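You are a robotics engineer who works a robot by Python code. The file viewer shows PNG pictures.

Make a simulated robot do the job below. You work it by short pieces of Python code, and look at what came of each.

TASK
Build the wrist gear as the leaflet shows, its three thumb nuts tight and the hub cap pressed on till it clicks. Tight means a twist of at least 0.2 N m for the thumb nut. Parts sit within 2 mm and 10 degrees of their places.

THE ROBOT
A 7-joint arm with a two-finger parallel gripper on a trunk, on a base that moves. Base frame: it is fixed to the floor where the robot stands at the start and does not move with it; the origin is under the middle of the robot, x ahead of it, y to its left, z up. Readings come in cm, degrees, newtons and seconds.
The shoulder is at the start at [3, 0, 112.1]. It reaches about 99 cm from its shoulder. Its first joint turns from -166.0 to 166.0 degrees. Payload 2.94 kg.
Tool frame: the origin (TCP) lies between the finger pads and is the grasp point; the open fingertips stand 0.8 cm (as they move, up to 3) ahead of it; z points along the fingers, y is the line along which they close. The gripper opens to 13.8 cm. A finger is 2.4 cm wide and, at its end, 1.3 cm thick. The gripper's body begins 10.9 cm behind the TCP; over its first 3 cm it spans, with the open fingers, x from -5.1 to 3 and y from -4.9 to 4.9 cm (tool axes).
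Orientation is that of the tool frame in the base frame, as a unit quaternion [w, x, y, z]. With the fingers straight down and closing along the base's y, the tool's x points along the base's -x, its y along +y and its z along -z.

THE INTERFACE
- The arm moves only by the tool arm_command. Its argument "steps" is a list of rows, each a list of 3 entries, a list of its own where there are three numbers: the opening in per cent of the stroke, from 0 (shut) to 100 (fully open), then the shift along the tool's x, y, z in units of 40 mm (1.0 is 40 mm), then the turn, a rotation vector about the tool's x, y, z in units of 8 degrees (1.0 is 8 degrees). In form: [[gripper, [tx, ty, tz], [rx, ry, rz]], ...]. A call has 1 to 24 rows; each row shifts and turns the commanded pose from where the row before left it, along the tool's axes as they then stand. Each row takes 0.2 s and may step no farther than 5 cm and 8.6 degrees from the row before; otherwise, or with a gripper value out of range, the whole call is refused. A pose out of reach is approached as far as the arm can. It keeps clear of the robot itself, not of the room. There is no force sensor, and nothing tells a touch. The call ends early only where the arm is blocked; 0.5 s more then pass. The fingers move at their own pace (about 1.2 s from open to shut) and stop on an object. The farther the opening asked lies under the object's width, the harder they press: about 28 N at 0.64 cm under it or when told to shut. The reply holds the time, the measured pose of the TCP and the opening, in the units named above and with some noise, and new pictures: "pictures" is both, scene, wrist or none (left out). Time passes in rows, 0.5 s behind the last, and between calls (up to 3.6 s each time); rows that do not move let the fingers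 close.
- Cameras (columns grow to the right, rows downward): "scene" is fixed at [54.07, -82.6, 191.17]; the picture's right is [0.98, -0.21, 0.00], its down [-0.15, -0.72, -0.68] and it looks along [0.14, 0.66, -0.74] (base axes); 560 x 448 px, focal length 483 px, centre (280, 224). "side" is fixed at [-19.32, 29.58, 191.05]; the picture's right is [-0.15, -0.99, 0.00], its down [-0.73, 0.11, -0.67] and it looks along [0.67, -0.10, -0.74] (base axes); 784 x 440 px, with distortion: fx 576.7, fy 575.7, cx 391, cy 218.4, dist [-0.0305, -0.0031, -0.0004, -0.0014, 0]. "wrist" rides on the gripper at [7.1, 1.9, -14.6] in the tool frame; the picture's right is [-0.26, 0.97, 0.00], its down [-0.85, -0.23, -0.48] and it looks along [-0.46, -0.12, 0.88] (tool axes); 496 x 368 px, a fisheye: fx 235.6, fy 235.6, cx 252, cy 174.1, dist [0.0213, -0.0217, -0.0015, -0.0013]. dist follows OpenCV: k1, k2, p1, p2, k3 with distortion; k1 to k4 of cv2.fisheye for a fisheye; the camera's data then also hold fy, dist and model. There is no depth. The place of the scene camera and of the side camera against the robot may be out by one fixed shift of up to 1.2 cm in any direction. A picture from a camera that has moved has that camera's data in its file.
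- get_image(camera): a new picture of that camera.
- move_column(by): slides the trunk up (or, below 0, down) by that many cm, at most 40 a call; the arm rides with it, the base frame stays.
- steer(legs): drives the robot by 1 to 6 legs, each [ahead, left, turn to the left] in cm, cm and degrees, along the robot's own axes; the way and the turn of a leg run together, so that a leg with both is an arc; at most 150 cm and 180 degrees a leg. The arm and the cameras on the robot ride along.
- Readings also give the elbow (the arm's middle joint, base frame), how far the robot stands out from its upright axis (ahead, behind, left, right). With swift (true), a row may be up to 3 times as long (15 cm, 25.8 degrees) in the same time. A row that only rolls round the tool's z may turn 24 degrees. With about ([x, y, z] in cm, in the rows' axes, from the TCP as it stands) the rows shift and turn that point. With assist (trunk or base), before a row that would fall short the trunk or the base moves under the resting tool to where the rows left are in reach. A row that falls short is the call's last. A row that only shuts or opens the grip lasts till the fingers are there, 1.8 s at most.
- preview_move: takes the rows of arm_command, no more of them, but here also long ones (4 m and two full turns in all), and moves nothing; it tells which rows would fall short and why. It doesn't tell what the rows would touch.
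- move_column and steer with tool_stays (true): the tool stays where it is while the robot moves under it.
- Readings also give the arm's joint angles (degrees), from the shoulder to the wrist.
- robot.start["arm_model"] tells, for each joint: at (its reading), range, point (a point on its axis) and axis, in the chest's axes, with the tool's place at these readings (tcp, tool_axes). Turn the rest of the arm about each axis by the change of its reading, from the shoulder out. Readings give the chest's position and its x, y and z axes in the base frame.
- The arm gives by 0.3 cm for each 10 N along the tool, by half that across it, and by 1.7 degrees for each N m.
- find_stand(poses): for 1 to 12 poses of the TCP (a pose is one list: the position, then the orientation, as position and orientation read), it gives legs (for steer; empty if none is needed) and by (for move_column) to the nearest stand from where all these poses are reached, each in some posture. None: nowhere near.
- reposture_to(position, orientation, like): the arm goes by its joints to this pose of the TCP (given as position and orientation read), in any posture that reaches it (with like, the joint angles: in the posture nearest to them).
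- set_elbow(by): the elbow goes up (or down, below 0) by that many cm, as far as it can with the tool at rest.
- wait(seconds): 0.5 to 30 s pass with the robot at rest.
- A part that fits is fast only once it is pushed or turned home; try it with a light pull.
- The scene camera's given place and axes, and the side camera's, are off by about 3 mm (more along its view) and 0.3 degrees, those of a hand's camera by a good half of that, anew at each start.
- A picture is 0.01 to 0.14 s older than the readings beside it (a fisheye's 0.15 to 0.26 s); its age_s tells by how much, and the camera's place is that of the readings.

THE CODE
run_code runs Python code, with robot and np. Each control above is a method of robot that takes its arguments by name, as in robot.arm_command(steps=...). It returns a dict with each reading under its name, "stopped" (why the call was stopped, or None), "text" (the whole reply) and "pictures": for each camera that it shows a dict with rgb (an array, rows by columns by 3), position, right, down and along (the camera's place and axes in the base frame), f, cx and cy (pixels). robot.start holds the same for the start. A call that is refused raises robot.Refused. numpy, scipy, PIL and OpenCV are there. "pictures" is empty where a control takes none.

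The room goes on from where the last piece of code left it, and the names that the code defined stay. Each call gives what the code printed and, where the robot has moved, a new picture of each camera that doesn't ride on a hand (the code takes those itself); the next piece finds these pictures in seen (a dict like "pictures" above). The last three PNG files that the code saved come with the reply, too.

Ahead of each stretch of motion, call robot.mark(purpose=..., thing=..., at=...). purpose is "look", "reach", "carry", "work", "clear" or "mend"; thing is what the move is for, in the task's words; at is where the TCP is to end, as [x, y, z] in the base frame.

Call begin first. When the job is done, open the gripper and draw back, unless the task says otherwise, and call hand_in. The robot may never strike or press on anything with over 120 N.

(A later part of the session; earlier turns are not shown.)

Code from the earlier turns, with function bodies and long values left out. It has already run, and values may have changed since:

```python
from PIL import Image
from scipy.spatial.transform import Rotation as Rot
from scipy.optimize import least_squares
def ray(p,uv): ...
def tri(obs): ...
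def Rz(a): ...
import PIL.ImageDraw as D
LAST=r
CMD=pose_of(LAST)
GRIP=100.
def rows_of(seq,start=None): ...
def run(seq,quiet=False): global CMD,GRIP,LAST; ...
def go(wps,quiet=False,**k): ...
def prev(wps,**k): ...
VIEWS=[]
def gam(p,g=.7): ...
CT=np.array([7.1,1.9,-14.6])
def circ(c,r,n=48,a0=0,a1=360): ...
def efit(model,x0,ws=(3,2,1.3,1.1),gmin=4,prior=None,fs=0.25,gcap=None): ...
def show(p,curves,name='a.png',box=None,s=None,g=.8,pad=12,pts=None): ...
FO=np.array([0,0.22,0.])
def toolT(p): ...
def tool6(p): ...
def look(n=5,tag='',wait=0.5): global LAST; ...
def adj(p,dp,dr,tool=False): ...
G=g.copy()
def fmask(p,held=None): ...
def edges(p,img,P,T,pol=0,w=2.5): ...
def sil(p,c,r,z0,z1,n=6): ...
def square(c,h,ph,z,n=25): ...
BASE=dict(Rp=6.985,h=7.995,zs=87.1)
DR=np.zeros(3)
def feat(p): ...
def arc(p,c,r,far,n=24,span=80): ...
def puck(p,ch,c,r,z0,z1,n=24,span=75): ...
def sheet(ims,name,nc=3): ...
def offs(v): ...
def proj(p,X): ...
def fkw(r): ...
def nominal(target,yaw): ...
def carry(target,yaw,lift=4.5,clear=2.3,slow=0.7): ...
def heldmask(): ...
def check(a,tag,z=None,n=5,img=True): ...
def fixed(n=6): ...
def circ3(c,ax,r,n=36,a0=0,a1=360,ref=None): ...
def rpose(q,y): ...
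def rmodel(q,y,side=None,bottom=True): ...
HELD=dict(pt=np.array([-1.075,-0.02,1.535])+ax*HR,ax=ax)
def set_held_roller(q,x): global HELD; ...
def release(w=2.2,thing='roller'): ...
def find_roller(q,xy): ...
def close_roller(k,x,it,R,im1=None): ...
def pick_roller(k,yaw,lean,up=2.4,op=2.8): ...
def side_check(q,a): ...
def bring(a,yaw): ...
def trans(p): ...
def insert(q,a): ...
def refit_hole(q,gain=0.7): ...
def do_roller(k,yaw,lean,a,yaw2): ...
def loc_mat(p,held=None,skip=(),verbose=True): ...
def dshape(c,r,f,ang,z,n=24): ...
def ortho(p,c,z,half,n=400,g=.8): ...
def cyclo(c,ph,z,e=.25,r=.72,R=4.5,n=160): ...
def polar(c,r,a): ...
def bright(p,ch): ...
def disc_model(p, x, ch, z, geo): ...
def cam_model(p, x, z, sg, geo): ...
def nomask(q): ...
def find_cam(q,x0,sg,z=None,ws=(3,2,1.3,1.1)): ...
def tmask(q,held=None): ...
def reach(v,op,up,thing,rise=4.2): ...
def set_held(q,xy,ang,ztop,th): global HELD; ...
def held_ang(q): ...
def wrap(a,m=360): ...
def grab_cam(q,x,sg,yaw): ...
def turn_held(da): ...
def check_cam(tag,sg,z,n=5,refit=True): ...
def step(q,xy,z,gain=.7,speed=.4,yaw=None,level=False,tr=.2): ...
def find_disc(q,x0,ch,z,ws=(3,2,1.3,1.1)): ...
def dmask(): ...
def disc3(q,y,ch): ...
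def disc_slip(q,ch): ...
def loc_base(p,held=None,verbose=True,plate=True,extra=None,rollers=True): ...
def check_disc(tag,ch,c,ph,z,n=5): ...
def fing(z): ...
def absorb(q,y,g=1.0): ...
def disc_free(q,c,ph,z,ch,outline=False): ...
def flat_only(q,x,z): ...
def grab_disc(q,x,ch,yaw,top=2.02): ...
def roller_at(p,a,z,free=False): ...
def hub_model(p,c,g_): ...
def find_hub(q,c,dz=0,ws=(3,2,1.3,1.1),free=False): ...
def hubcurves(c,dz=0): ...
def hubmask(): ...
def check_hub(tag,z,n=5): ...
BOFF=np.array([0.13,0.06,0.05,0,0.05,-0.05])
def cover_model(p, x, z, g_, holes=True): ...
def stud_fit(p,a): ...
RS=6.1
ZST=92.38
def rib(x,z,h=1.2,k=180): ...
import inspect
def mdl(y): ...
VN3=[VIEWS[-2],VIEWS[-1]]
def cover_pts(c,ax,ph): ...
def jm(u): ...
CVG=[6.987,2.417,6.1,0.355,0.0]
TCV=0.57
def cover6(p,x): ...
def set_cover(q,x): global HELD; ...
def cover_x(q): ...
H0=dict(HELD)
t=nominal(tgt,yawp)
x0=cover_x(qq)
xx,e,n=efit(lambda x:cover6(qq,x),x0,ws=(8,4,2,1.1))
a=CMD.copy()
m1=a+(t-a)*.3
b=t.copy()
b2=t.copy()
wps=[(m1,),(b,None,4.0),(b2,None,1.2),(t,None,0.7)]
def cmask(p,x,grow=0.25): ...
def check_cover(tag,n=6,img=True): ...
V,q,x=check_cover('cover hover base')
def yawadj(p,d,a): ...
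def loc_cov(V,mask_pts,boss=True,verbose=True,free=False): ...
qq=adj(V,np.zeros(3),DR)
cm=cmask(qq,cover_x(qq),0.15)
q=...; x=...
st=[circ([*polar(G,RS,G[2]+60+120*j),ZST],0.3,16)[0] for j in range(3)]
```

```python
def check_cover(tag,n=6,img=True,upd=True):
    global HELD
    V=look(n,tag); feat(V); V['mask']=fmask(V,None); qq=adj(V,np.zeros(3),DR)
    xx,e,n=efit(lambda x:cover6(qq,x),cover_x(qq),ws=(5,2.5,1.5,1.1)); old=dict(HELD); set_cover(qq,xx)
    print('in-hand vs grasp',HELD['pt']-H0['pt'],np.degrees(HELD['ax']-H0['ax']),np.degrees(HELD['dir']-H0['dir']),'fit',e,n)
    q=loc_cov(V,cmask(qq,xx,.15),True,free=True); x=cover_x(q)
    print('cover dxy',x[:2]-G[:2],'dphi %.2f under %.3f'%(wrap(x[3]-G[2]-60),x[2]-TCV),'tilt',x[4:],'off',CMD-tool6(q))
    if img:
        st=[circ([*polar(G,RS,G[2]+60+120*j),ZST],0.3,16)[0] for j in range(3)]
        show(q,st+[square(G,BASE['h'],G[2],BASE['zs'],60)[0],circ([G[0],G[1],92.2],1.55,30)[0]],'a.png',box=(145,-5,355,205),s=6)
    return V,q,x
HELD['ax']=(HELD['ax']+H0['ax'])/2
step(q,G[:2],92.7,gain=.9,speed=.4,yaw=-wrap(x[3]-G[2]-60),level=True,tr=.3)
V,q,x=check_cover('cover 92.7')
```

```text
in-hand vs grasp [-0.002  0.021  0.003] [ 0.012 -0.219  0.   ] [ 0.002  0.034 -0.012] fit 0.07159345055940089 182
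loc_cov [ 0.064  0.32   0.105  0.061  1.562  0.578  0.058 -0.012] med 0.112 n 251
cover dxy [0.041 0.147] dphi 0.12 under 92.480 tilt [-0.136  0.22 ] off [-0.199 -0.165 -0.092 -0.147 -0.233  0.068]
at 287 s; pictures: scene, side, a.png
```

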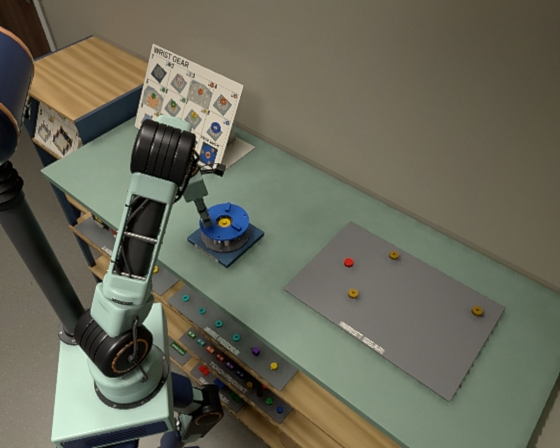

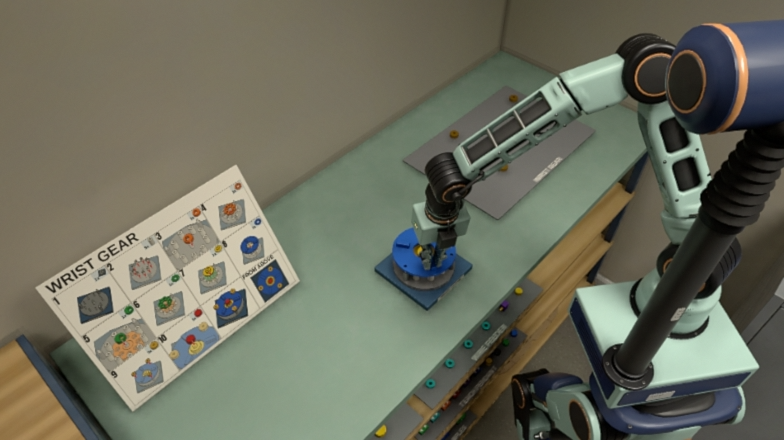

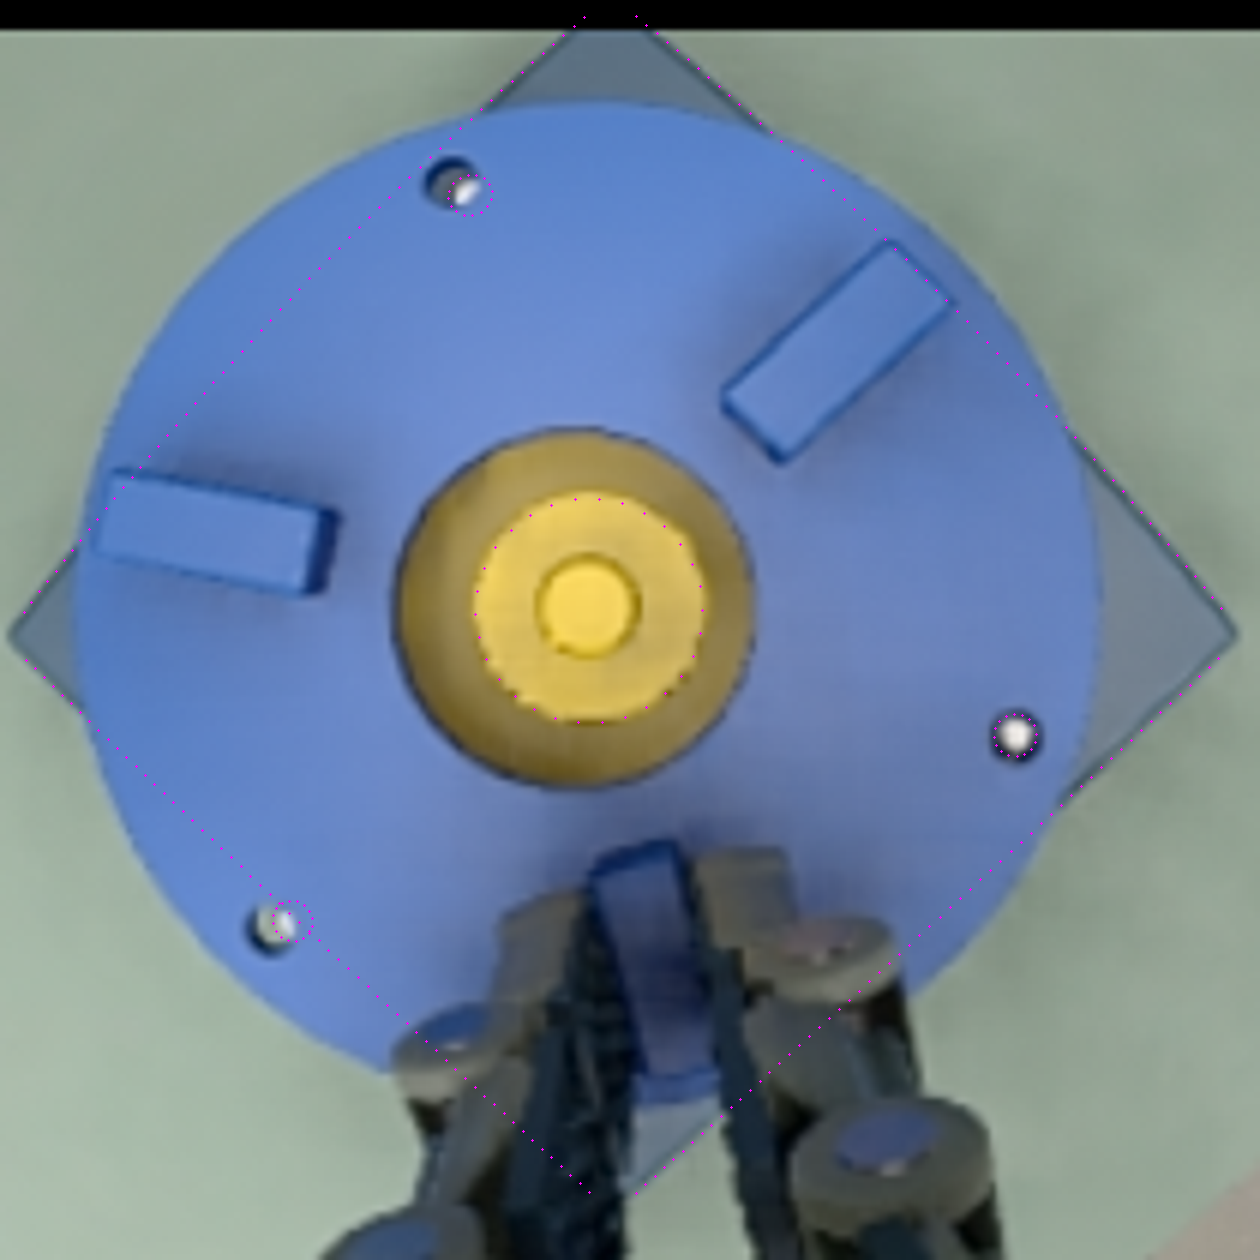

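```python
t1=CMD.copy(); t1[:2]-=0.9*(x[:2]-G[:2])+np.array([-0.01,0]); t1[:2]+=0.2*trans(q)[:2]; print(trans(q))
t2=t1.copy(); t2[2]-=0.5
run([(t1,GRIP),(t1,GRIP),((t1+t2)/2,GRIP),(t2,GRIP)],True)
V,q,x=check_cover('cover 92.0')
```

```text
[0.101 0.021 0.    0.    0.    0.   ]
in-hand vs grasp [ 0.004  0.021 -0.002] [-0.186 -0.148 -0.032] [-0.031  0.227  0.187] fit 0.09164408407866258 172
loc_cov [ 0.097  0.252  0.237  0.042  1.575  0.582  0.047 -0.021] med 0.101 n 267
cover dxy [-0.063 -0.078] dphi -0.15 under 92.010 tilt [-0.173  0.389] off [-0.094 -0.068 -0.114 -0.071 -0.205  0.127]
at 288 s; pictures: scene, side, a.png
```

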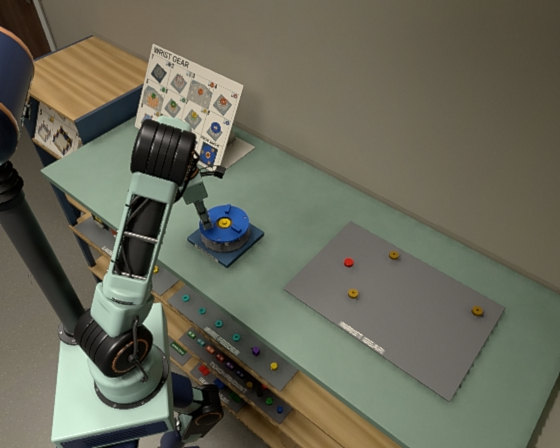

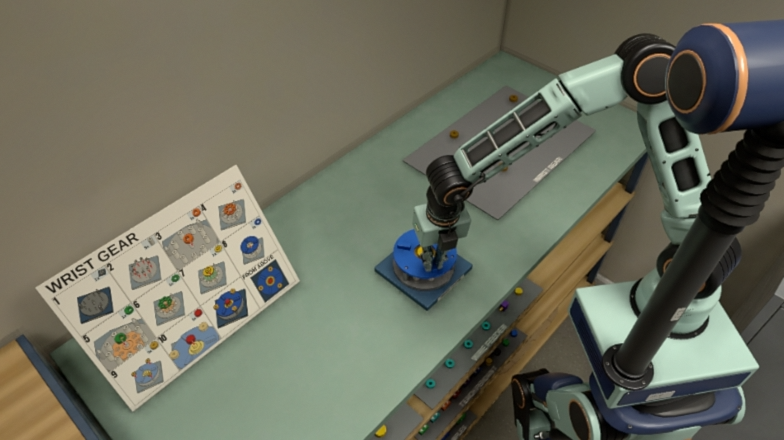

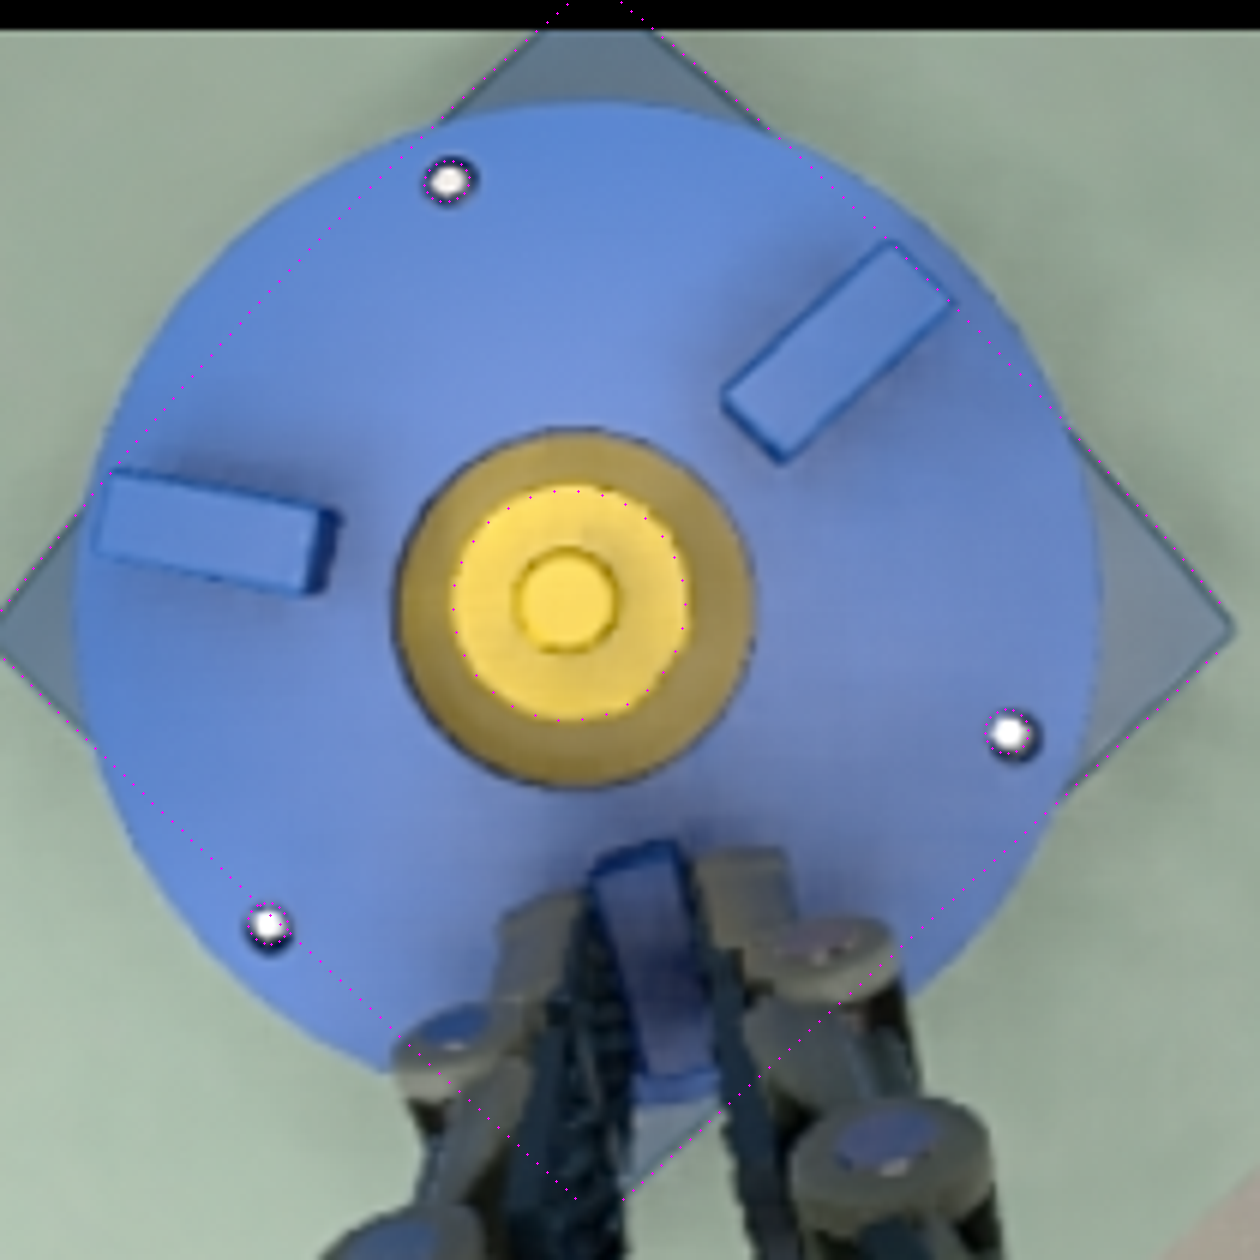

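```python
t1=CMD.copy(); t1[:2]+=[0.04,0.04]; t1[2]-=1.0
go([(t1,None,0.35)],quiet=True)
V,q,x=check_cover('cover 91.0')
```

```text
in-hand vs grasp [0.015 0.    0.001] [-0.335  0.344 -0.055] [-0.056  0.132  0.336] fit 0.1039690022955673 185
loc_cov [ 0.087  0.262  0.136 -0.057  1.566  0.584  0.069 -0.01 ] med 0.088 n 303
cover dxy [-0.013  0.075] dphi -0.01 under 91.107 tilt [-0.691  0.519] off [-0.097 -0.152 -0.217 -0.111 -0.257  0.125]
at 290 s; pictures: scene, side, a.png
```

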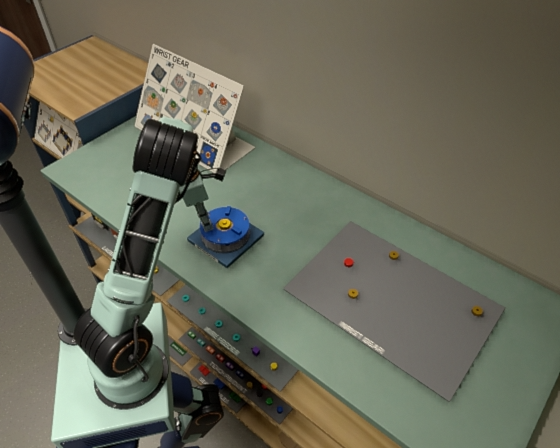

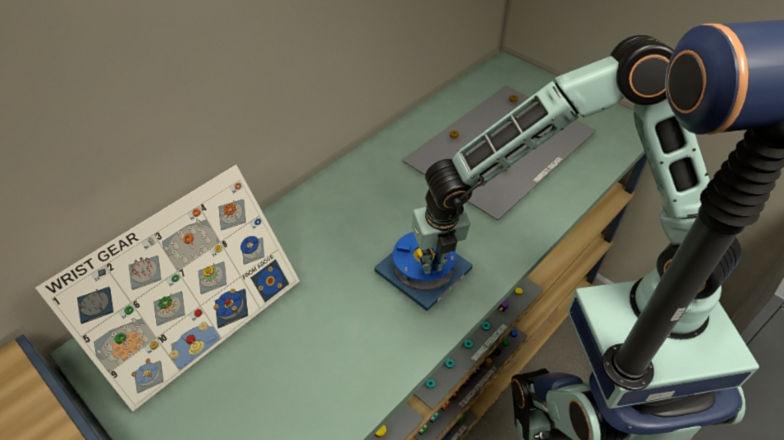

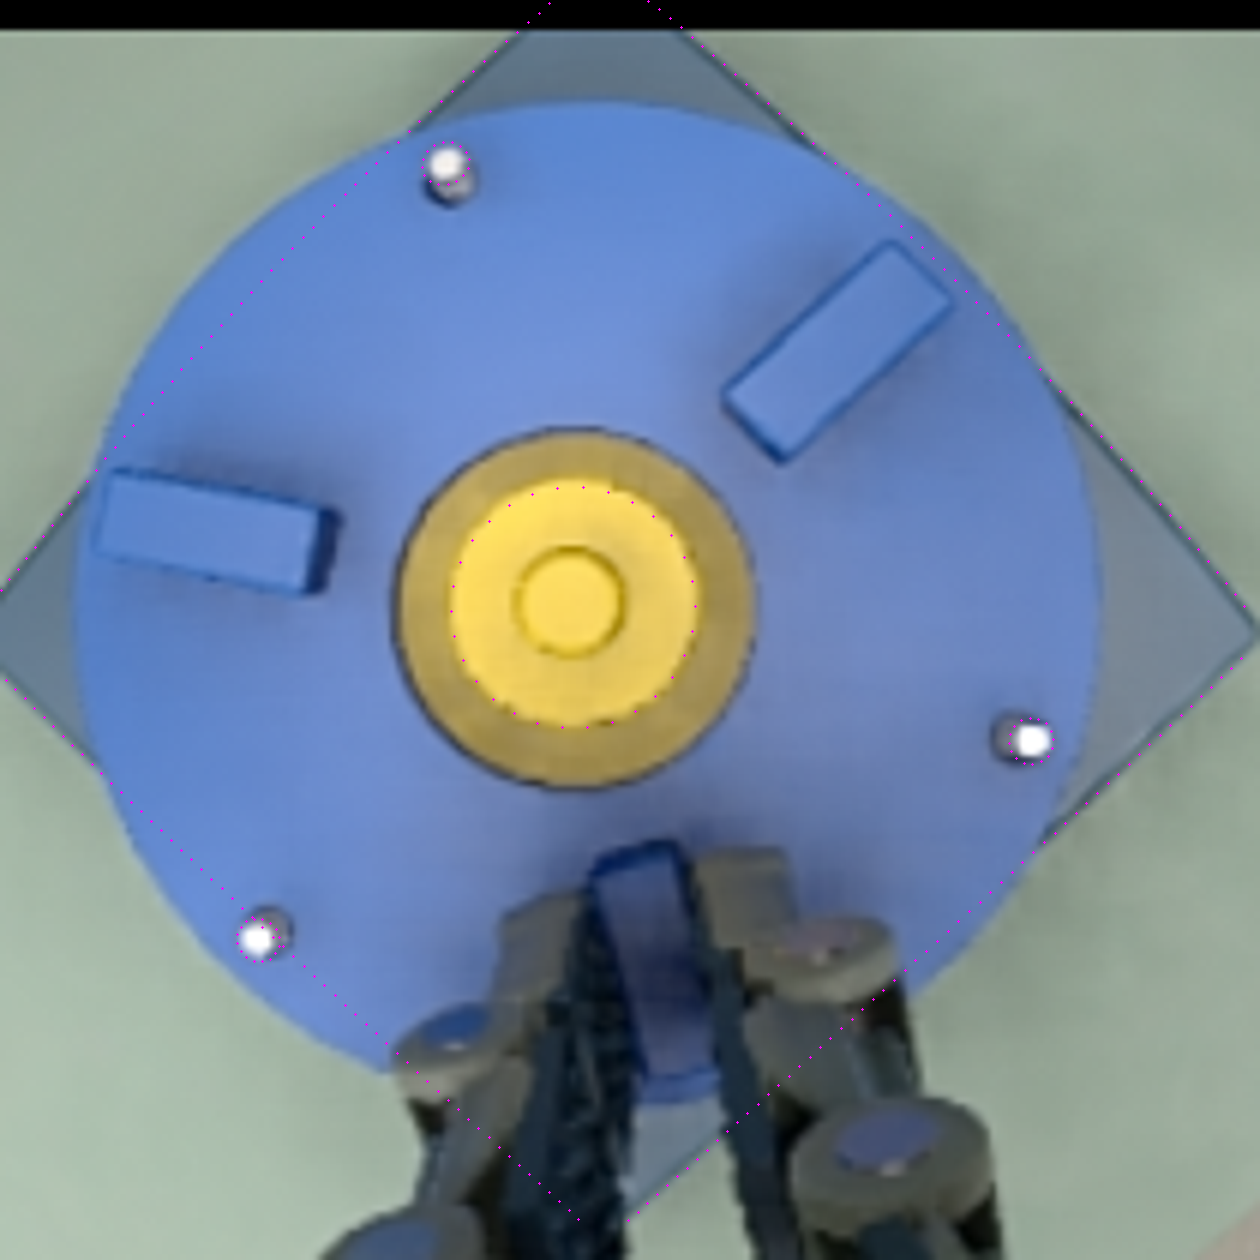

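```python
t1=CMD.copy(); t1[2]-=0.15; t1[1]-=0.03
run([(t1,GRIP),(t1,GRIP)],True)
release(2.6,'cover')
V=look(6,'cover released'); feat(V); V['mask']=fmask(V,None); qq=adj(V,np.zeros(3),DR)
xx,e,n=efit(lambda x:cover6(qq,x),cover_x(qq),ws=(5,2.5,1.5,1.1))
q=loc_cov(V,cmask(qq,xx,.15),True,free=True); V['mask']=fmask(V,None); q['mask']=V['mask']
x,e,n=efit(lambda x:cover6(q,x),np.r_[G[:2],91.6,G[2]+60,0,0],ws=(5,2.5,1.5,1.1)); print(x,x[:2]-G[:2],wrap(x[3]-G[2]-60),e,n,'off',CMD-tool6(q))
show(q,[m[2] for m in cover6(q,x)],'a.png',box=(145,-5,355,205),s=6)
VC=(V,q,x)
```

```text
loc_cov [ 0.108  0.375  0.197  0.027  1.562  0.58   0.078 -0.014] med 0.094 n 326
[59.15  10.939 91.664  8.694 -0.384  0.439] [-0.019  0.005] 0.31082941956151444 0.09284117558952916 185 off [-0.073 -0.091 -0.182  0.311 -0.375 -0.098]
at 292 s; pictures: scene, side, a.png
```

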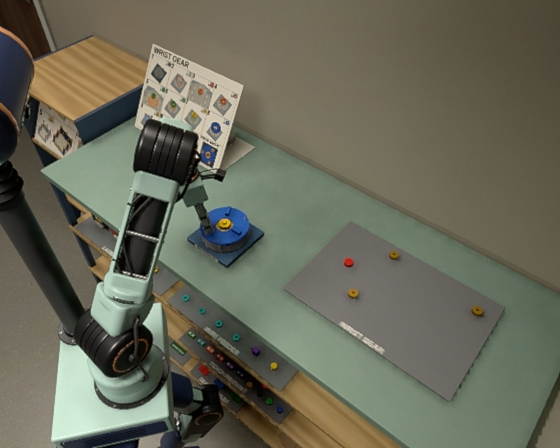

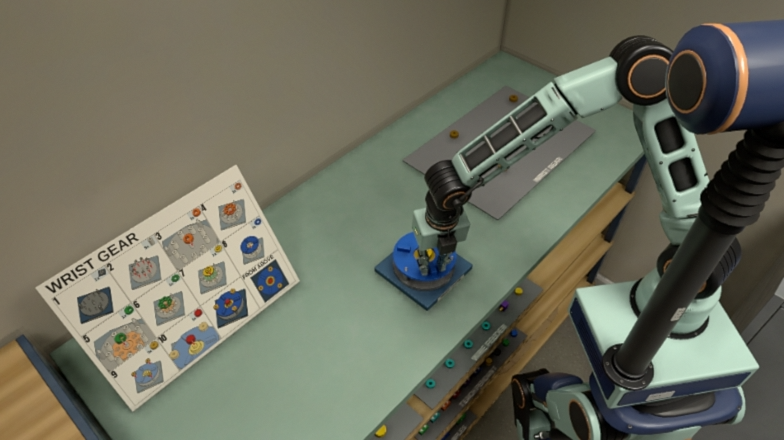

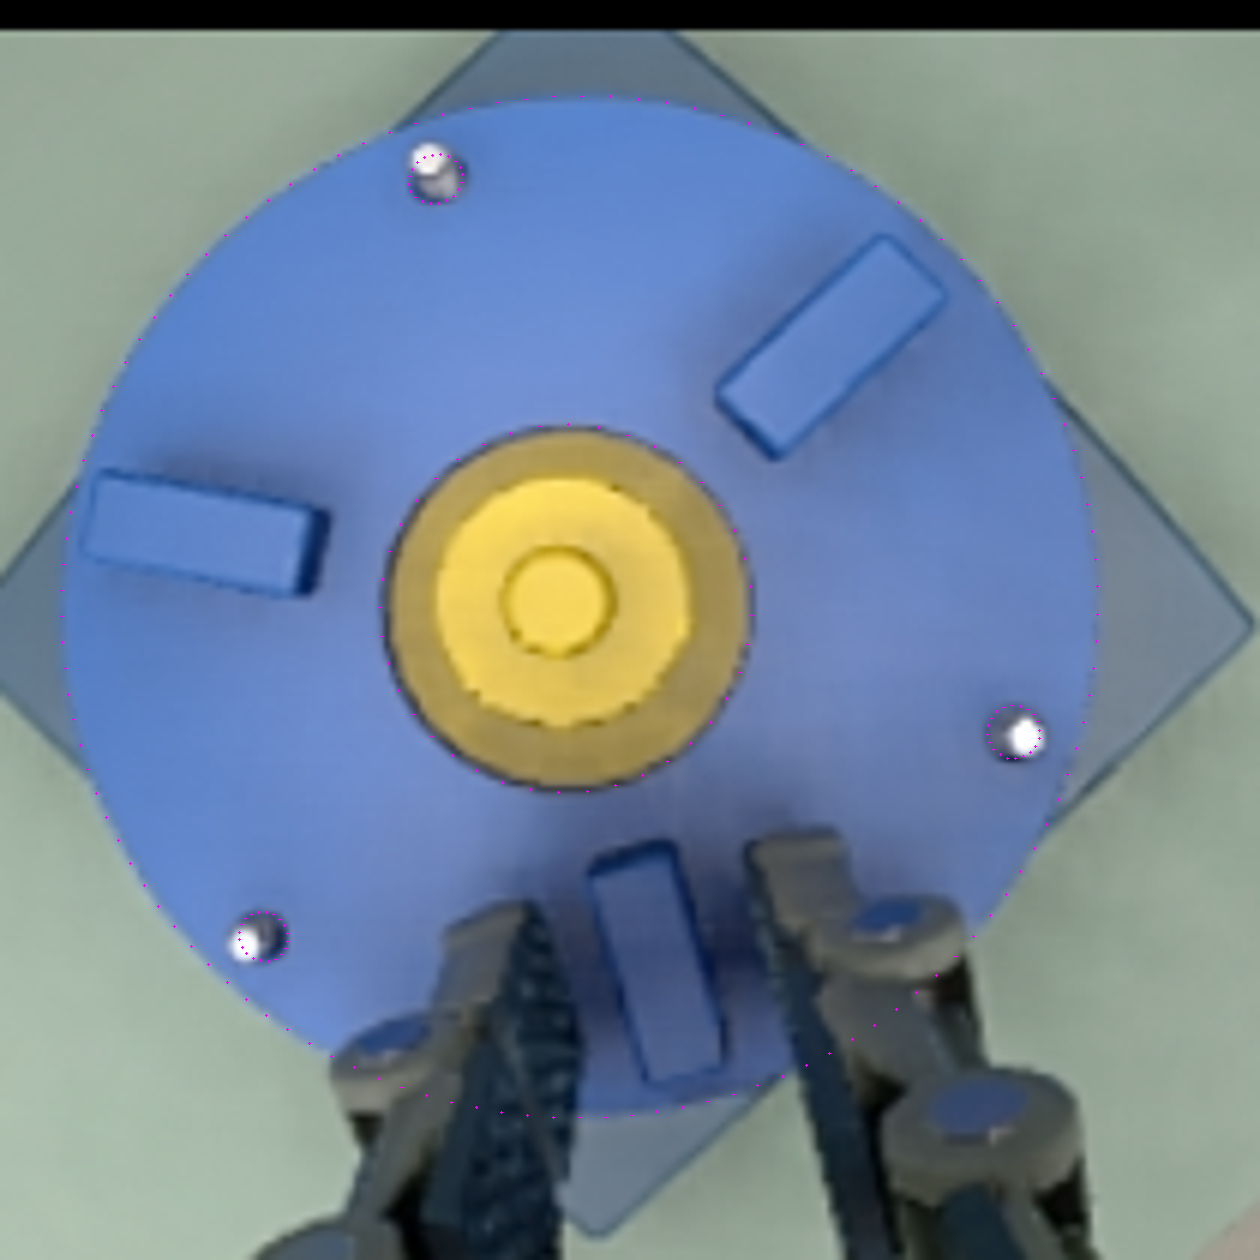

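```python
ZCT=91.63
N0={'n1':[103.75,-6.15],'n2':[88.65,-16.0],'n3':[117.72,-27.7],'cap':[90.9,-5.77]}
cands=[]
for i,p in enumerate(VIEWS):
    for k,c in N0.items():
        P=np.array([*c,87.0]); d=P-np.array(p['position']); dist=np.linalg.norm(d)
        if d@np.array(p['along'])<0.3*dist: continue
        uv=proj(p,P[None])[0]
        if 25<uv[0]<470 and 15<uv[1]<250: cands.append((k,i,dist,np.degrees(np.arcsin(-d[2]/dist)),uv))
ims=[]
for k in N0:
    L=[c for c in cands if c[0]==k]
    L.sort(key=lambda c:c[2])
    sel=L[:3]+sorted([c for c in L if c[3]<42],key=lambda c:c[2])[:3]
    for c in sel:
        p=VIEWS[c[1]]; uv=c[4]; h=int(236*2.2/c[2]); 
        im=Image.fromarray(gam(p,.7)).crop((int(uv[0])-h,int(uv[1])-h,int(uv[0])+h,int(uv[1])+h)).resize((220,220),Image.BICUBIC)
        D.Draw(im).text((2,2),'%s v%d d%.0f el%.0f'%(k,c[1],c[2],c[3]),fill=(255,255,255)); ims.append(im)
W=Image.new('RGB',(220*6,220*int(np.ceil(len(ims)/6))))
for i,im in enumerate(ims): W.paste(im,(220*(i%6),220*(i//6)))
W.save('a.png')
```

```text
at 292 s; pictures: a.png
```

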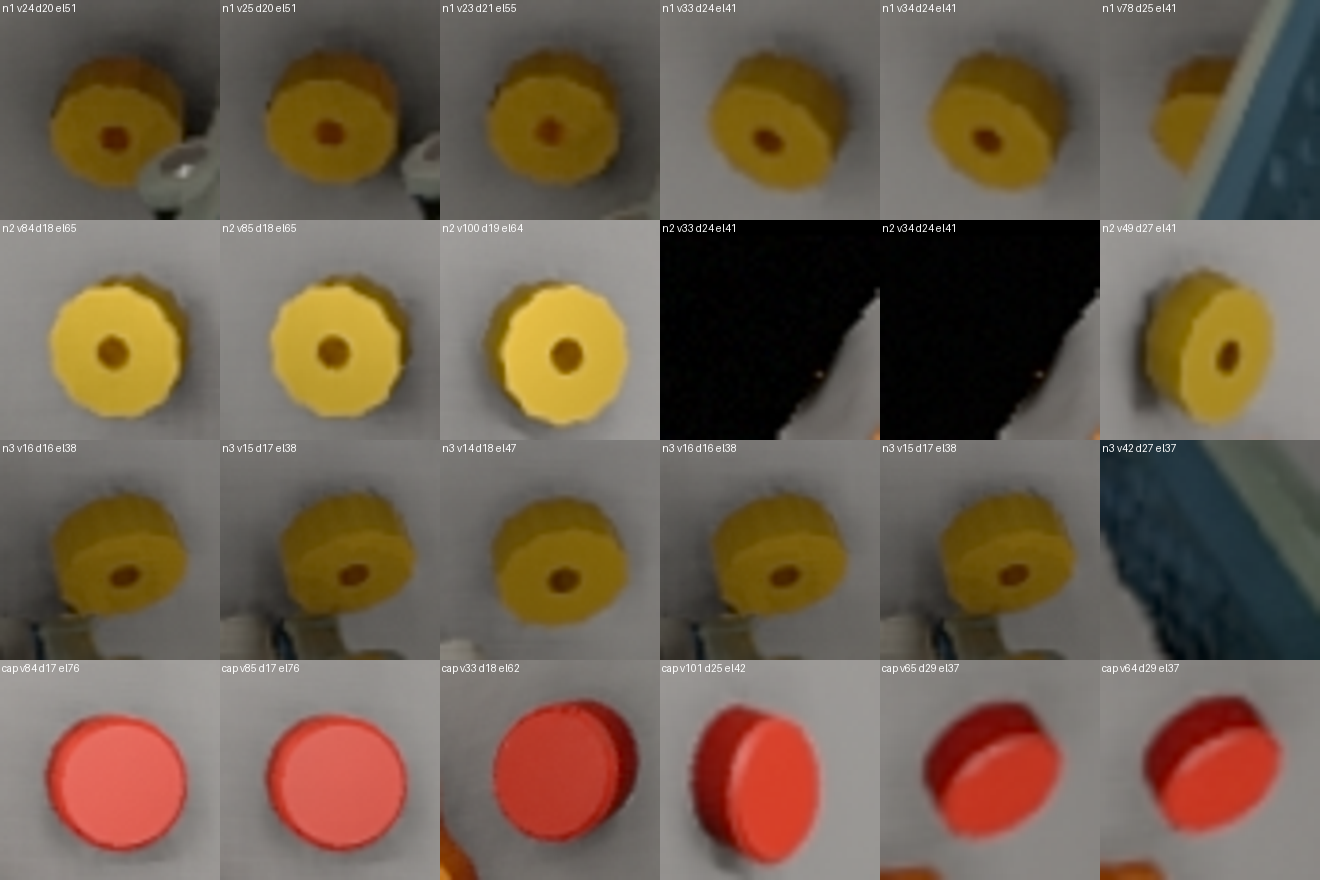

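```python
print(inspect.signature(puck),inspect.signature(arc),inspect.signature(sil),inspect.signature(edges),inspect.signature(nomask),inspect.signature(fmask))
def nut_model(p,c,zt,R,h,rh,ch='Y'):
    img=p[ch]
    o=[(p,img,*arc(p,[c[0],c[1],zt],R,True,40,85),1),(p,img,*arc(p,[c[0],c[1],zt-h],R,False,40,80),1)]
    if rh: o.append((p,p['R'],*circ([c[0],c[1],zt],rh,16),-1))
    return o
res={}
for k in N0:
    L=[c for c in cands if c[0]==k and c[2]<27]
    rows=[]
    for c in L:
        p=VIEWS[c[1]]
        if 'Y' not in p: feat(p)
        p=dict(p); p['mask']=np.zeros(p['R'].shape,bool); qq=adj(p,np.zeros(3),DR)
        uv=proj(qq,np.array([[*N0[k],87.5]]))[0].astype(int); ch='Y' if k!='cap' else 'RG'
        try:
            f=lambda u: nut_model(qq,u[:2],87.55 if k!='cap' else 87.3,u[2],u[3],u[4] if k!='cap' else 0,ch)
            u,e,n=efit(f,np.r_[N0[k],1.25,1.1,.32],ws=(6,3,1.5,1.1),prior=lambda u:np.r_[(u[2]-1.25)*.3,(u[3]-1.1)*.3,(u[4]-.32)*.3])
            if e<0.2 and n>(80 if k!='cap' else 70): rows.append((c[1],c[2],c[3],u,e,np.array(qq['position'])))
        except Exception as ex: pass
    res[k]=rows
    print(k,len(L),len(rows))
    # triangulate top centre
    A=np.zeros((3,3)); b=np.zeros(3)
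    for r_ in rows:
        P=np.r_[r_[3][:2],87.55 if k!='cap' else 87.3]; d=P-r_[5]; d/=np.linalg.norm(d); M=np.eye(3)-np.outer(d,d); A+=M; b+=M@P
    print(' tri',np.linalg.solve(A,b),' R,h,rh',np.median([r_[3][2:] for r_ in rows],0),'oblique h',np.round([r_[3][3] for r_ in rows if r_[2]<55],2))
```

```text
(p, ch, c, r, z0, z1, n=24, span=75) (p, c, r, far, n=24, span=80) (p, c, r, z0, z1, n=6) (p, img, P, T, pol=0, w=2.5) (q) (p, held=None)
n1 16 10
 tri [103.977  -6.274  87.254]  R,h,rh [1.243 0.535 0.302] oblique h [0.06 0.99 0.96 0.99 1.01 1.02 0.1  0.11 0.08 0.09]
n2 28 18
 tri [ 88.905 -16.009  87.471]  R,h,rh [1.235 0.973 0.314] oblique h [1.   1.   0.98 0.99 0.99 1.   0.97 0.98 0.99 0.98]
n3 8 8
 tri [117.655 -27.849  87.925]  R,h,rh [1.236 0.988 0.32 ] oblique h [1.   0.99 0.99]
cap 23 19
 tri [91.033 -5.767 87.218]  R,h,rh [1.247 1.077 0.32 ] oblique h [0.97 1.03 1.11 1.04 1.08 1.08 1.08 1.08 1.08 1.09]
at 292 s; pictures: none, as the robot has not moved
```

```python
print('FO',FO,'BOFF',BOFF,'CT',CT, 'DR',DR)
S_,C_=seen['scene'],seen['side']
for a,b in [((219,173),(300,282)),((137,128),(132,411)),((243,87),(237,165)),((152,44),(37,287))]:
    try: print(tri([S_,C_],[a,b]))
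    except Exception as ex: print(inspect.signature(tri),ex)
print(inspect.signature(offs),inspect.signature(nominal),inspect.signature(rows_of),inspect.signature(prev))
import dis
print(offs(np.array([88.9,-16,89.2,-45,0,0.])), offs(np.array([59,11,94,80,0,0.])))
# offsets (cmd - true) seen near the base, by yaw
```

```text
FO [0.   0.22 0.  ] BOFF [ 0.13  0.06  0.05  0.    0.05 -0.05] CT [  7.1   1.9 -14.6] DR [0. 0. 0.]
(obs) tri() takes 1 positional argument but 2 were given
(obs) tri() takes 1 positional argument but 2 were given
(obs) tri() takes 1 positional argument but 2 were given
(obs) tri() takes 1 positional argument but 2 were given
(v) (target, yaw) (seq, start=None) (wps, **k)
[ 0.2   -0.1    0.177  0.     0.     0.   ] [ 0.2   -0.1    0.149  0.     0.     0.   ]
at 292 s; pictures: none, as the robot has not moved
```

```python
for a,b in [((219,173),(300,282)),((137,128),(132,411)),((243,87),(237,165)),((152,44),(37,287))]:
    print(tri([(S_,a),(C_,b)]))
CAL=[]
for i,p in enumerate(VIEWS):
    c=p['cmd']
    if np.linalg.norm(c[:2]-G[:2])<9 and c[2]<99:
        try:
            W=dict(p); feat(W); W['mask']=fmask(W,None)
            def model(d):
                q=adj(W,d[:3],DR); return [(q,W['GB'],*square(G,BASE['h'],G[2],BASE['zs'],60),-1)]
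            d,e,n=efit(model,np.zeros(3),ws=(6,3,1.4,1.1),prior=lambda d:d/.3*.05)
            if n>80 and e<0.25:
                q=adj(W,d,DR); t6=tool6(q); CAL.append((i,c.copy(),t6,np.array(p['r']['position']),fkw(p['r']),toolT(q)[1]))
        except Exception as ex: print(i,ex)
print(len(CAL))
for c in CAL[::2]: print(c[0],'yaw %.0f lean %.0f'%(c[1][3],c[1][4]),'true-cmd',(c[2]-c[1])[:3],'true-read',c[2][:3]-c[3],'true-fk',c[2][:3]-c[4])
for nm,k in (('cmd',1),('read',3),('fk',4)):
    A=np.vstack([np.c_[np.eye(3),c[5]][:2,[0,1,3,4]] for c in CAL]); b=np.concatenate([(c[2][:3]-c[k][:3])[:2] for c in CAL])
    s=np.linalg.lstsq(A,b,rcond=None)[0]; print(nm,'shift',s[:2],'tool-frame',s[2:],'rms',np.std(A@s-b))
```

```text
(array([59.137, 38.547, 86.205]), [0.2552128644534514, 0.37336073096427796])
(array([33.242, 71.38 , 85.187]), [1.9736141589744587, 3.7860824301783906])
(array([ 70.233,  47.473, 111.924]), [2.4642118786045537, 3.6893335955124624])
(array([ 44.012,  79.623, 112.43 ]), [2.1592076712831996, 4.37790945021596])
75
8 yaw 63 lean 0 true-cmd [-0.339  0.212 -0.079] true-read [-0.202  0.064  0.031] true-fk [-0.14   0.031  0.051]
10 yaw 63 lean -0 true-cmd [-0.197  0.049 -0.008] true-read [-0.15   0.154  0.075] true-fk [-0.107  0.033  0.079]
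12 yaw 63 lean -0 true-cmd [-0.207 -0.012  0.139] true-read [-0.108  0.147  0.05 ] true-fk [-0.192  0.003  0.055]
17 yaw 38 lean 36 true-cmd [-0.125  0.06  -0.086] true-read [ 0.107  0.227 -0.065] true-fk [-0.066  0.228  0.089]
19 yaw 38 lean 36 true-cmd [ 0.026  0.074 -0.062] true-read [0.127 0.16  0.01 ] true-fk [-0.033  0.266 -0.003]
21 yaw 18 lean 41 true-cmd [0.015 0.227 0.02 ] true-read [ 0.12   0.262 -0.011] true-fk [0.032 0.271 0.006]
26 yaw 73 lean 14 true-cmd [-0.293  0.064 -0.06 ] true-read [-0.053  0.127  0.087] true-fk [-0.059  0.29   0.06 ]
28 yaw 73 lean 14 true-cmd [-0.108  0.062  0.006] true-read [-0.153  0.132  0.144] true-fk [-0.046  0.29   0.082]
30 yaw 73 lean 14 true-cmd [-0.134  0.098 -0.012] true-read [-0.081  0.226  0.041] true-fk [-0.006  0.281  0.086]
35 yaw 98 lean 11 true-cmd [-0.061  0.016 -0.132] true-read [-0.107  0.119 -0.093] true-fk [-0.047  0.166 -0.103]
37 yaw 98 lean 11 true-cmd [ 0.016  0.084 -0.07 ] true-read [-0.038  0.034 -0.03 ] true-fk [-0.004  0.184 -0.059]
39 yaw 98 lean 11 true-cmd [-0.022  0.044 -0.046] true-read [ 0.106  0.169 -0.078] true-fk [-0.021  0.148 -0.159]
44 yaw -22 lean 7 true-cmd [-0.004  0.133 -0.039] true-read [-0.01   0.241  0.104] true-fk [-0.018  0.148  0.044]
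46 yaw -22 lean 7 true-cmd [-0.148  0.154  0.033] true-read [-0.069  0.26   0.083] true-fk [-0.04   0.194  0.014]
51 yaw 3 lean -0 true-cmd [-0.117  0.179 -0.047] true-read [-0.193  0.208  0.041] true-fk [-0.093  0.354 -0.064]
53 yaw 3 lean -0 true-cmd [-0.146  0.199 -0.058] true-read [0.001 0.175 0.08 ] true-fk [-0.035  0.314 -0.039]
55 yaw 3 lean -0 true-cmd [-0.187  0.156  0.174] true-read [-0.15   0.269 -0.003] true-fk [-0.177  0.17  -0.093]
60 yaw 13 lean -0 true-cmd [-0.17   0.149  0.023] true-read [-0.168  0.22   0.084] true-fk [-0.169  0.149  0.057]
62 yaw 13 lean -0 true-cmd [-0.233  0.135  0.009] true-read [-0.127  0.237  0.066] true-fk [-0.156  0.18   0.071]
67 yaw -55 lean -0 true-cmd [-0.014  0.218 -0.032] true-read [-0.142  0.332  0.062] true-fk [-0.13   0.235 -0.019]
69 yaw -55 lean -0 true-cmd [-0.078  0.247  0.149] true-read [-0.044  0.268  0.03 ] true-fk [-0.125  0.309 -0.008]
74 yaw -47 lean -0 true-cmd [-0.08   0.238  0.002] true-read [-0.024  0.24   0.034] true-fk [-0.04   0.248  0.145]
76 yaw -47 lean -0 true-cmd [-0.077  0.309  0.041] true-read [-0.061  0.322  0.005] true-fk [-0.054  0.227  0.061]
80 yaw 31 lean 0 true-cmd [-0.158  0.003 -0.012] true-read [-0.125  0.117  0.104] true-fk [-0.179  0.081  0.032]
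82 yaw 31 lean 0 true-cmd [-0.126  0.029  0.1  ] true-read [-0.156  0.156  0.129] true-fk [-0.165  0.089  0.066]
88 yaw -52 lean 0 true-cmd [-0.061  0.255  0.413] true-read [0.078 0.312 0.066] true-fk [ 0.017  0.297 -0.07 ]
90 yaw -52 lean 0 true-cmd [-0.051  0.26   0.295] true-read [-0.019  0.304  0.108] true-fk [-0.147  0.308  0.115]
92 yaw -52 lean 0 true-cmd [-0.046  0.285 -0.079] true-read [-0.105  0.25   0.035] true-fk [-0.024  0.238 -0.069]
96 yaw -27 lean 0 true-cmd [0.007 0.247 0.066] true-read [-0.086  0.287 -0.017] true-fk [-0.049  0.216 -0.063]
98 yaw -27 lean 0 true-cmd [-0.01   0.226  0.056] true-read [-0.032  0.265 -0.013] true-fk [-0.033  0.257 -0.047]
103 yaw 16 lean -0 true-cmd [-0.226  0.224 -0.006] true-read [-0.184  0.184  0.093] true-fk [-0.078  0.191 -0.051]
105 yaw 16 lean -0 true-cmd [-0.144  0.186  0.336] true-read [-0.197  0.216 -0.101] true-fk [-0.139  0.172 -0.118]
107 yaw 16 lean -0 true-cmd [-0.16   0.113 -0.05 ] true-read [-0.103  0.132  0.053] true-fk [-0.066  0.152 -0.082]
109 yaw 16 lean -0 true-cmd [-0.094  0.167  0.021] true-read [-0.157  0.216 -0.066] true-fk [-0.045  0.154 -0.088]
114 yaw -4 lean -0 true-cmd [-0.149  0.182  0.141] true-read [-0.207  0.352  0.052] true-fk [-0.07   0.245 -0.067]
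116 yaw -4 lean -0 true-cmd [-0.12   0.296  0.456] true-read [-0.156  0.244  0.147] true-fk [-0.073  0.224 -0.032]
124 yaw -172 lean -9 true-cmd [0.094 0.071 0.112] true-read [0.179 0.167 0.04 ] true-fk [0.029 0.241 0.265]
126 yaw -172 lean -9 true-cmd [0.073 0.093 0.184] true-read [0.198 0.158 0.041] true-fk [0.096 0.196 0.049]
cmd shift [-0.024  0.131] tool-frame [0.102 0.054] rms 0.07258055094851562
read shift [-0.011  0.193] tool-frame [0.092 0.045] rms 0.07260314272536164
fk shift [-0.027  0.202] tool-frame [0.068 0.017] rms 0.06964502181971371
at 292 s; pictures: none, as the robot has not moved
```

```python
AX=np.array([-0.09,-0.04,0]); NUT=dict(R=1.238,h=1.0,H=1.48,rh=0.315); ZNT=87.5
N0.update(n1=[103.9,-6.2],n2=[88.9,-16.0],n3=[117.7,-27.75],cap=[91.03,-5.77])
def find_nut(q,c,zt=ZNT,ws=(8,4,2,1.2),verbose=True,hole=True):
    f=lambda u: nut_model(q,u[:2],zt,u[2],NUT['h'],u[3] if hole else 0)
    u,e,n=efit(f,np.r_[c[:2],NUT['R'],NUT['rh']],ws=ws,prior=lambda u:np.r_[(u[2]-NUT['R'])*10,(u[3]-NUT['rh'])*5])
    if verbose: print('nut',u,'med %.3f n %d'%(e,n))
    return u,[m[2] for m in f(u)]
v=np.array([*N0['n2'],ZNT-0.95+2.67,-45,0,0])
wps=reach(v,3.9,1.7,'thumb nut',rise=3.5); print(wps); prev(wps)
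go(wps)
V=look(5,'n2 hover'); feat(V); V['mask']=fmask(V,None); q=adj(V,np.zeros(3),DR)
u,cv=find_nut(q,N0['n2']); tp,R=toolT(q); print(tool6(q),'nut in tool',R.T@(np.r_[u[:2],ZNT]-tp))
show(q,cv,'a.png',box=(170,70,350,230),s=6)
```

```text
[(array([  54.165,   10.075,   97.968, -171.723,   -9.32 ,    0.678]), None, 2.0), (array([  64.646,    2.223,   99.168, -133.706,   -6.524,    0.475]), 28.240405503258508), (array([ 85.607, -13.482,  93.097, -57.672,  -0.932,   0.068]),), (array([ 89.1  , -16.1  ,  91.097, -45.   ,   0.   ,   0.   ]), None, 2.0)]
22 rows; every row is in reach
t 296.6 meas [ 88.94  -16.1    91.05  -45.028  -0.212  -0.088] err [-0.16   0.    -0.047 -0.028 -0.212 -0.088] w 3.85 q [20.5, 61.1, 64.2, 84.2, 123.5, -70.7, -83.6] chest [31.56, -32.57, 112.11]
nut [ 89.075 -16.168   1.207   0.312] med 0.323 n 93
[ 89.2   -15.877  91.188 -45.065  -0.086   0.055] nut in tool [-0.123 -0.297  3.687]
at 297 s; pictures: scene, side, a.png
```

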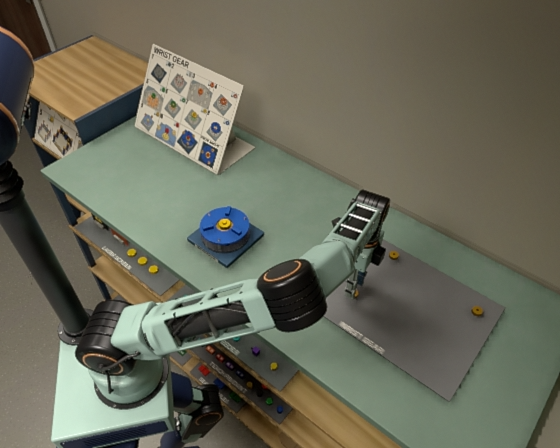

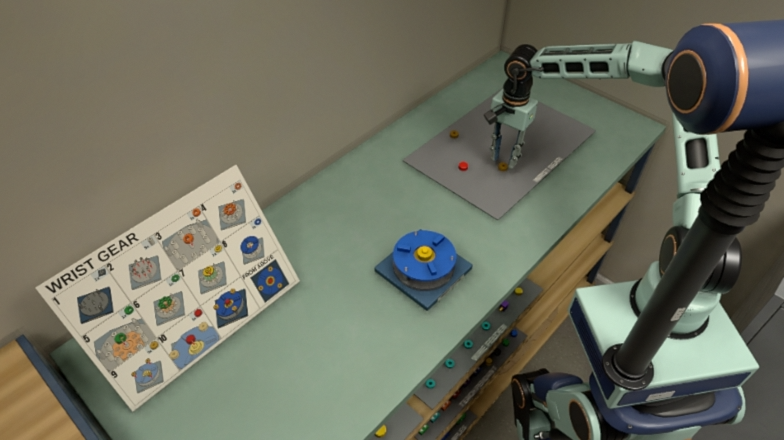

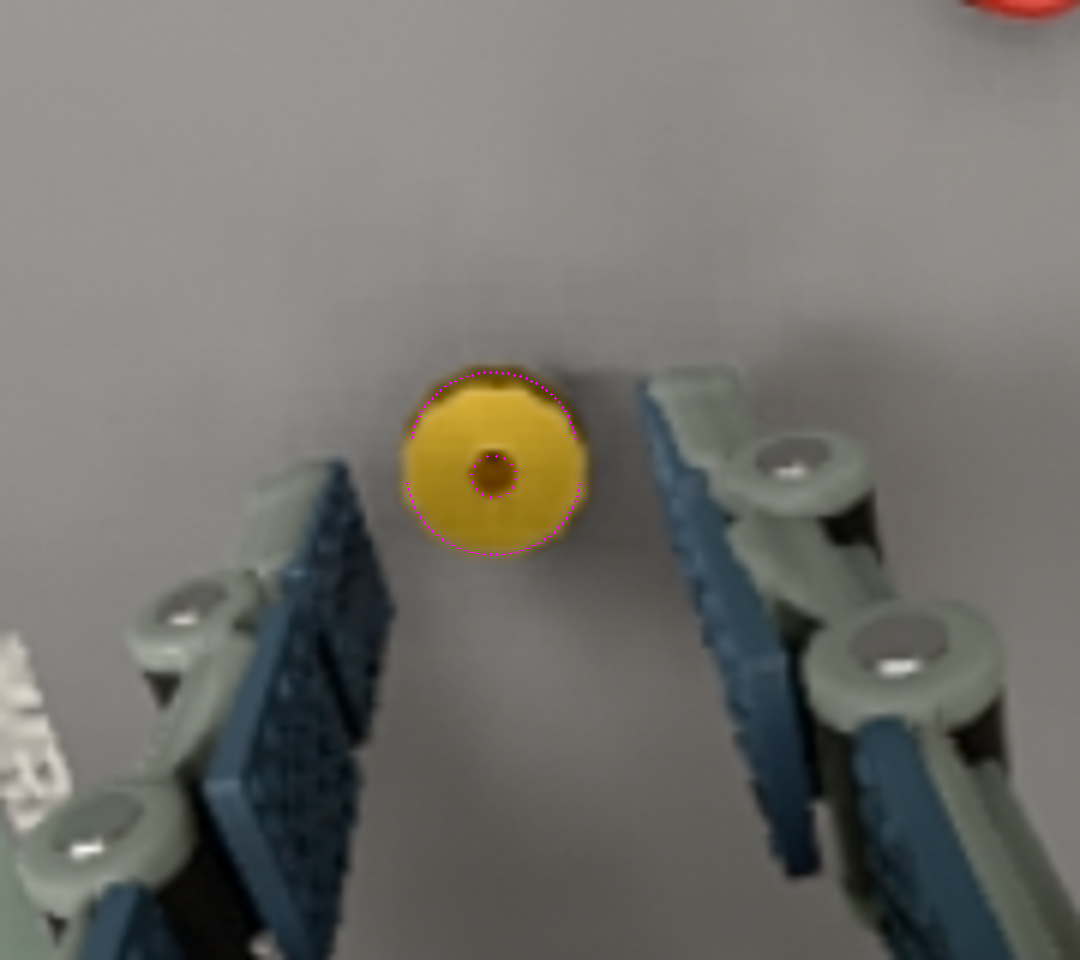

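```python
def nut_top(p,c,z,R,a,ph,rh,n=96,Rm=None):
    th=np.linspace(0,2*np.pi,n,endpoint=False); r=R+a*np.cos(12*(th-np.radians(ph)))
    P=np.c_[r*np.cos(th),r*np.sin(th),0*th]; T=np.c_[-np.sin(th),np.cos(th),0*th]
    P0,T0=circ([0,0,0],1.,n); 
    if (np.cross(P0[0],T0[0])[2])<0: T=-T
    Ph,Th=circ([0,0,0],rh,20); c3=np.array([c[0],c[1],z])
    if Rm is None: Rm=np.eye(3)
    return [(p,p['Y'],P@Rm.T+c3,T@Rm.T,1),(p,p['R'],Ph@Rm.T+c3,Th@Rm.T,-1)]
def lobes(p,c,z,R,Rm=None):
    o=nut_top(p,c,z,R,0,0,.3,n=144,Rm=Rm)[0]; e=edges(o[0],o[1],o[2],o[3],1,1.6)
    Rm=np.eye(3) if Rm is None else Rm; c3=np.array([c[0],c[1],z])
    pts=[]
    for uv in e[0]:
        d=ray(p,uv); d=np.ravel(d); o_=np.array(p['position']); s=((c3-o_)@Rm[:,2])/(d@Rm[:,2]); pts.append(Rm.T@(o_+s*d-c3))
    pts=np.array(pts); ok=e[2]>max(4,0.3*np.percentile(e[2],70)); th=np.arctan2(pts[:,1],pts[:,0])[ok]; r=np.hypot(pts[:,0],pts[:,1])[ok]
    A=np.c_[np.ones_like(th),np.cos(th),np.sin(th),np.cos(2*th),np.sin(2*th),np.cos(12*th),np.sin(12*th)]
    s=least_squares(lambda s:A@s-r,np.r_[R,np.zeros(6)],loss='cauchy',f_scale=.015).x
    return np.degrees(np.arctan2(s[6],s[5]))/12%30,np.hypot(s[5],s[6]),s[0],int(ok.sum()),(th,r)
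def find_nut(q,c,zt=ZNT,ws=(6,3,1.5,1.1),verbose=True,Rm=None):
    f=lambda u: nut_top(q,u[:2],zt,u[2],0,0,u[3],Rm=Rm)
    u,e,n=efit(f,np.r_[c[:2],NUT['R'],NUT['rh']],ws=ws,prior=lambda u:np.r_[(u[2]-NUT['R'])*3,(u[3]-NUT['rh'])*3])
    lb=lobes(q,u[:2],zt,u[2],Rm)
    if verbose: print('nut',u,'med %.3f n %d'%(e,n),'lobes ph %.1f amp %.3f R %.3f n %d'%lb[:4])
    find_nut.lb=lb
    return u,[m[2] for m in nut_top(q,u[:2],zt,u[2],lb[1],lb[0],u[3],n=48,Rm=Rm)]
u,cv=find_nut(q,u); print('nut in tool',R.T@(np.r_[u[:2],ZNT]-tp))
show(q,cv,'a.png',box=(222,118,282,178),s=14)
th,r=find_nut.lb[4]; o=np.argsort(th); print(np.round(r[o][::2],2))
```

```text
nut [ 89.037 -16.094   1.276   0.319] med 0.114 n 116 lobes ph 14.4 amp 0.015 R 1.275 n 144
nut in tool [-0.044 -0.272  3.687]
[1.28 1.28 1.28 1.27 1.25 1.24 1.25 1.26 1.28 1.29 1.28 1.25 1.25 1.27 1.29 1.29 1.28 1.27 1.27 1.27 1.28 1.28 1.26 1.26 1.26 1.27 1.28 1.28 1.27 1.27 1.27 1.29 1.3
 1.29 1.27 1.27 1.27 1.28 1.29 1.29 1.28 1.27 1.27 1.28 1.28 1.28 1.27 1.27 1.28 1.29 1.3  1.3  1.27 1.25 1.25 1.29 1.3  1.28 1.24 1.25 1.24 1.27 1.29 1.29 1.29 1.27
 1.27 1.29 1.32 1.33 1.31 1.29]
at 297 s; pictures: a.png
```

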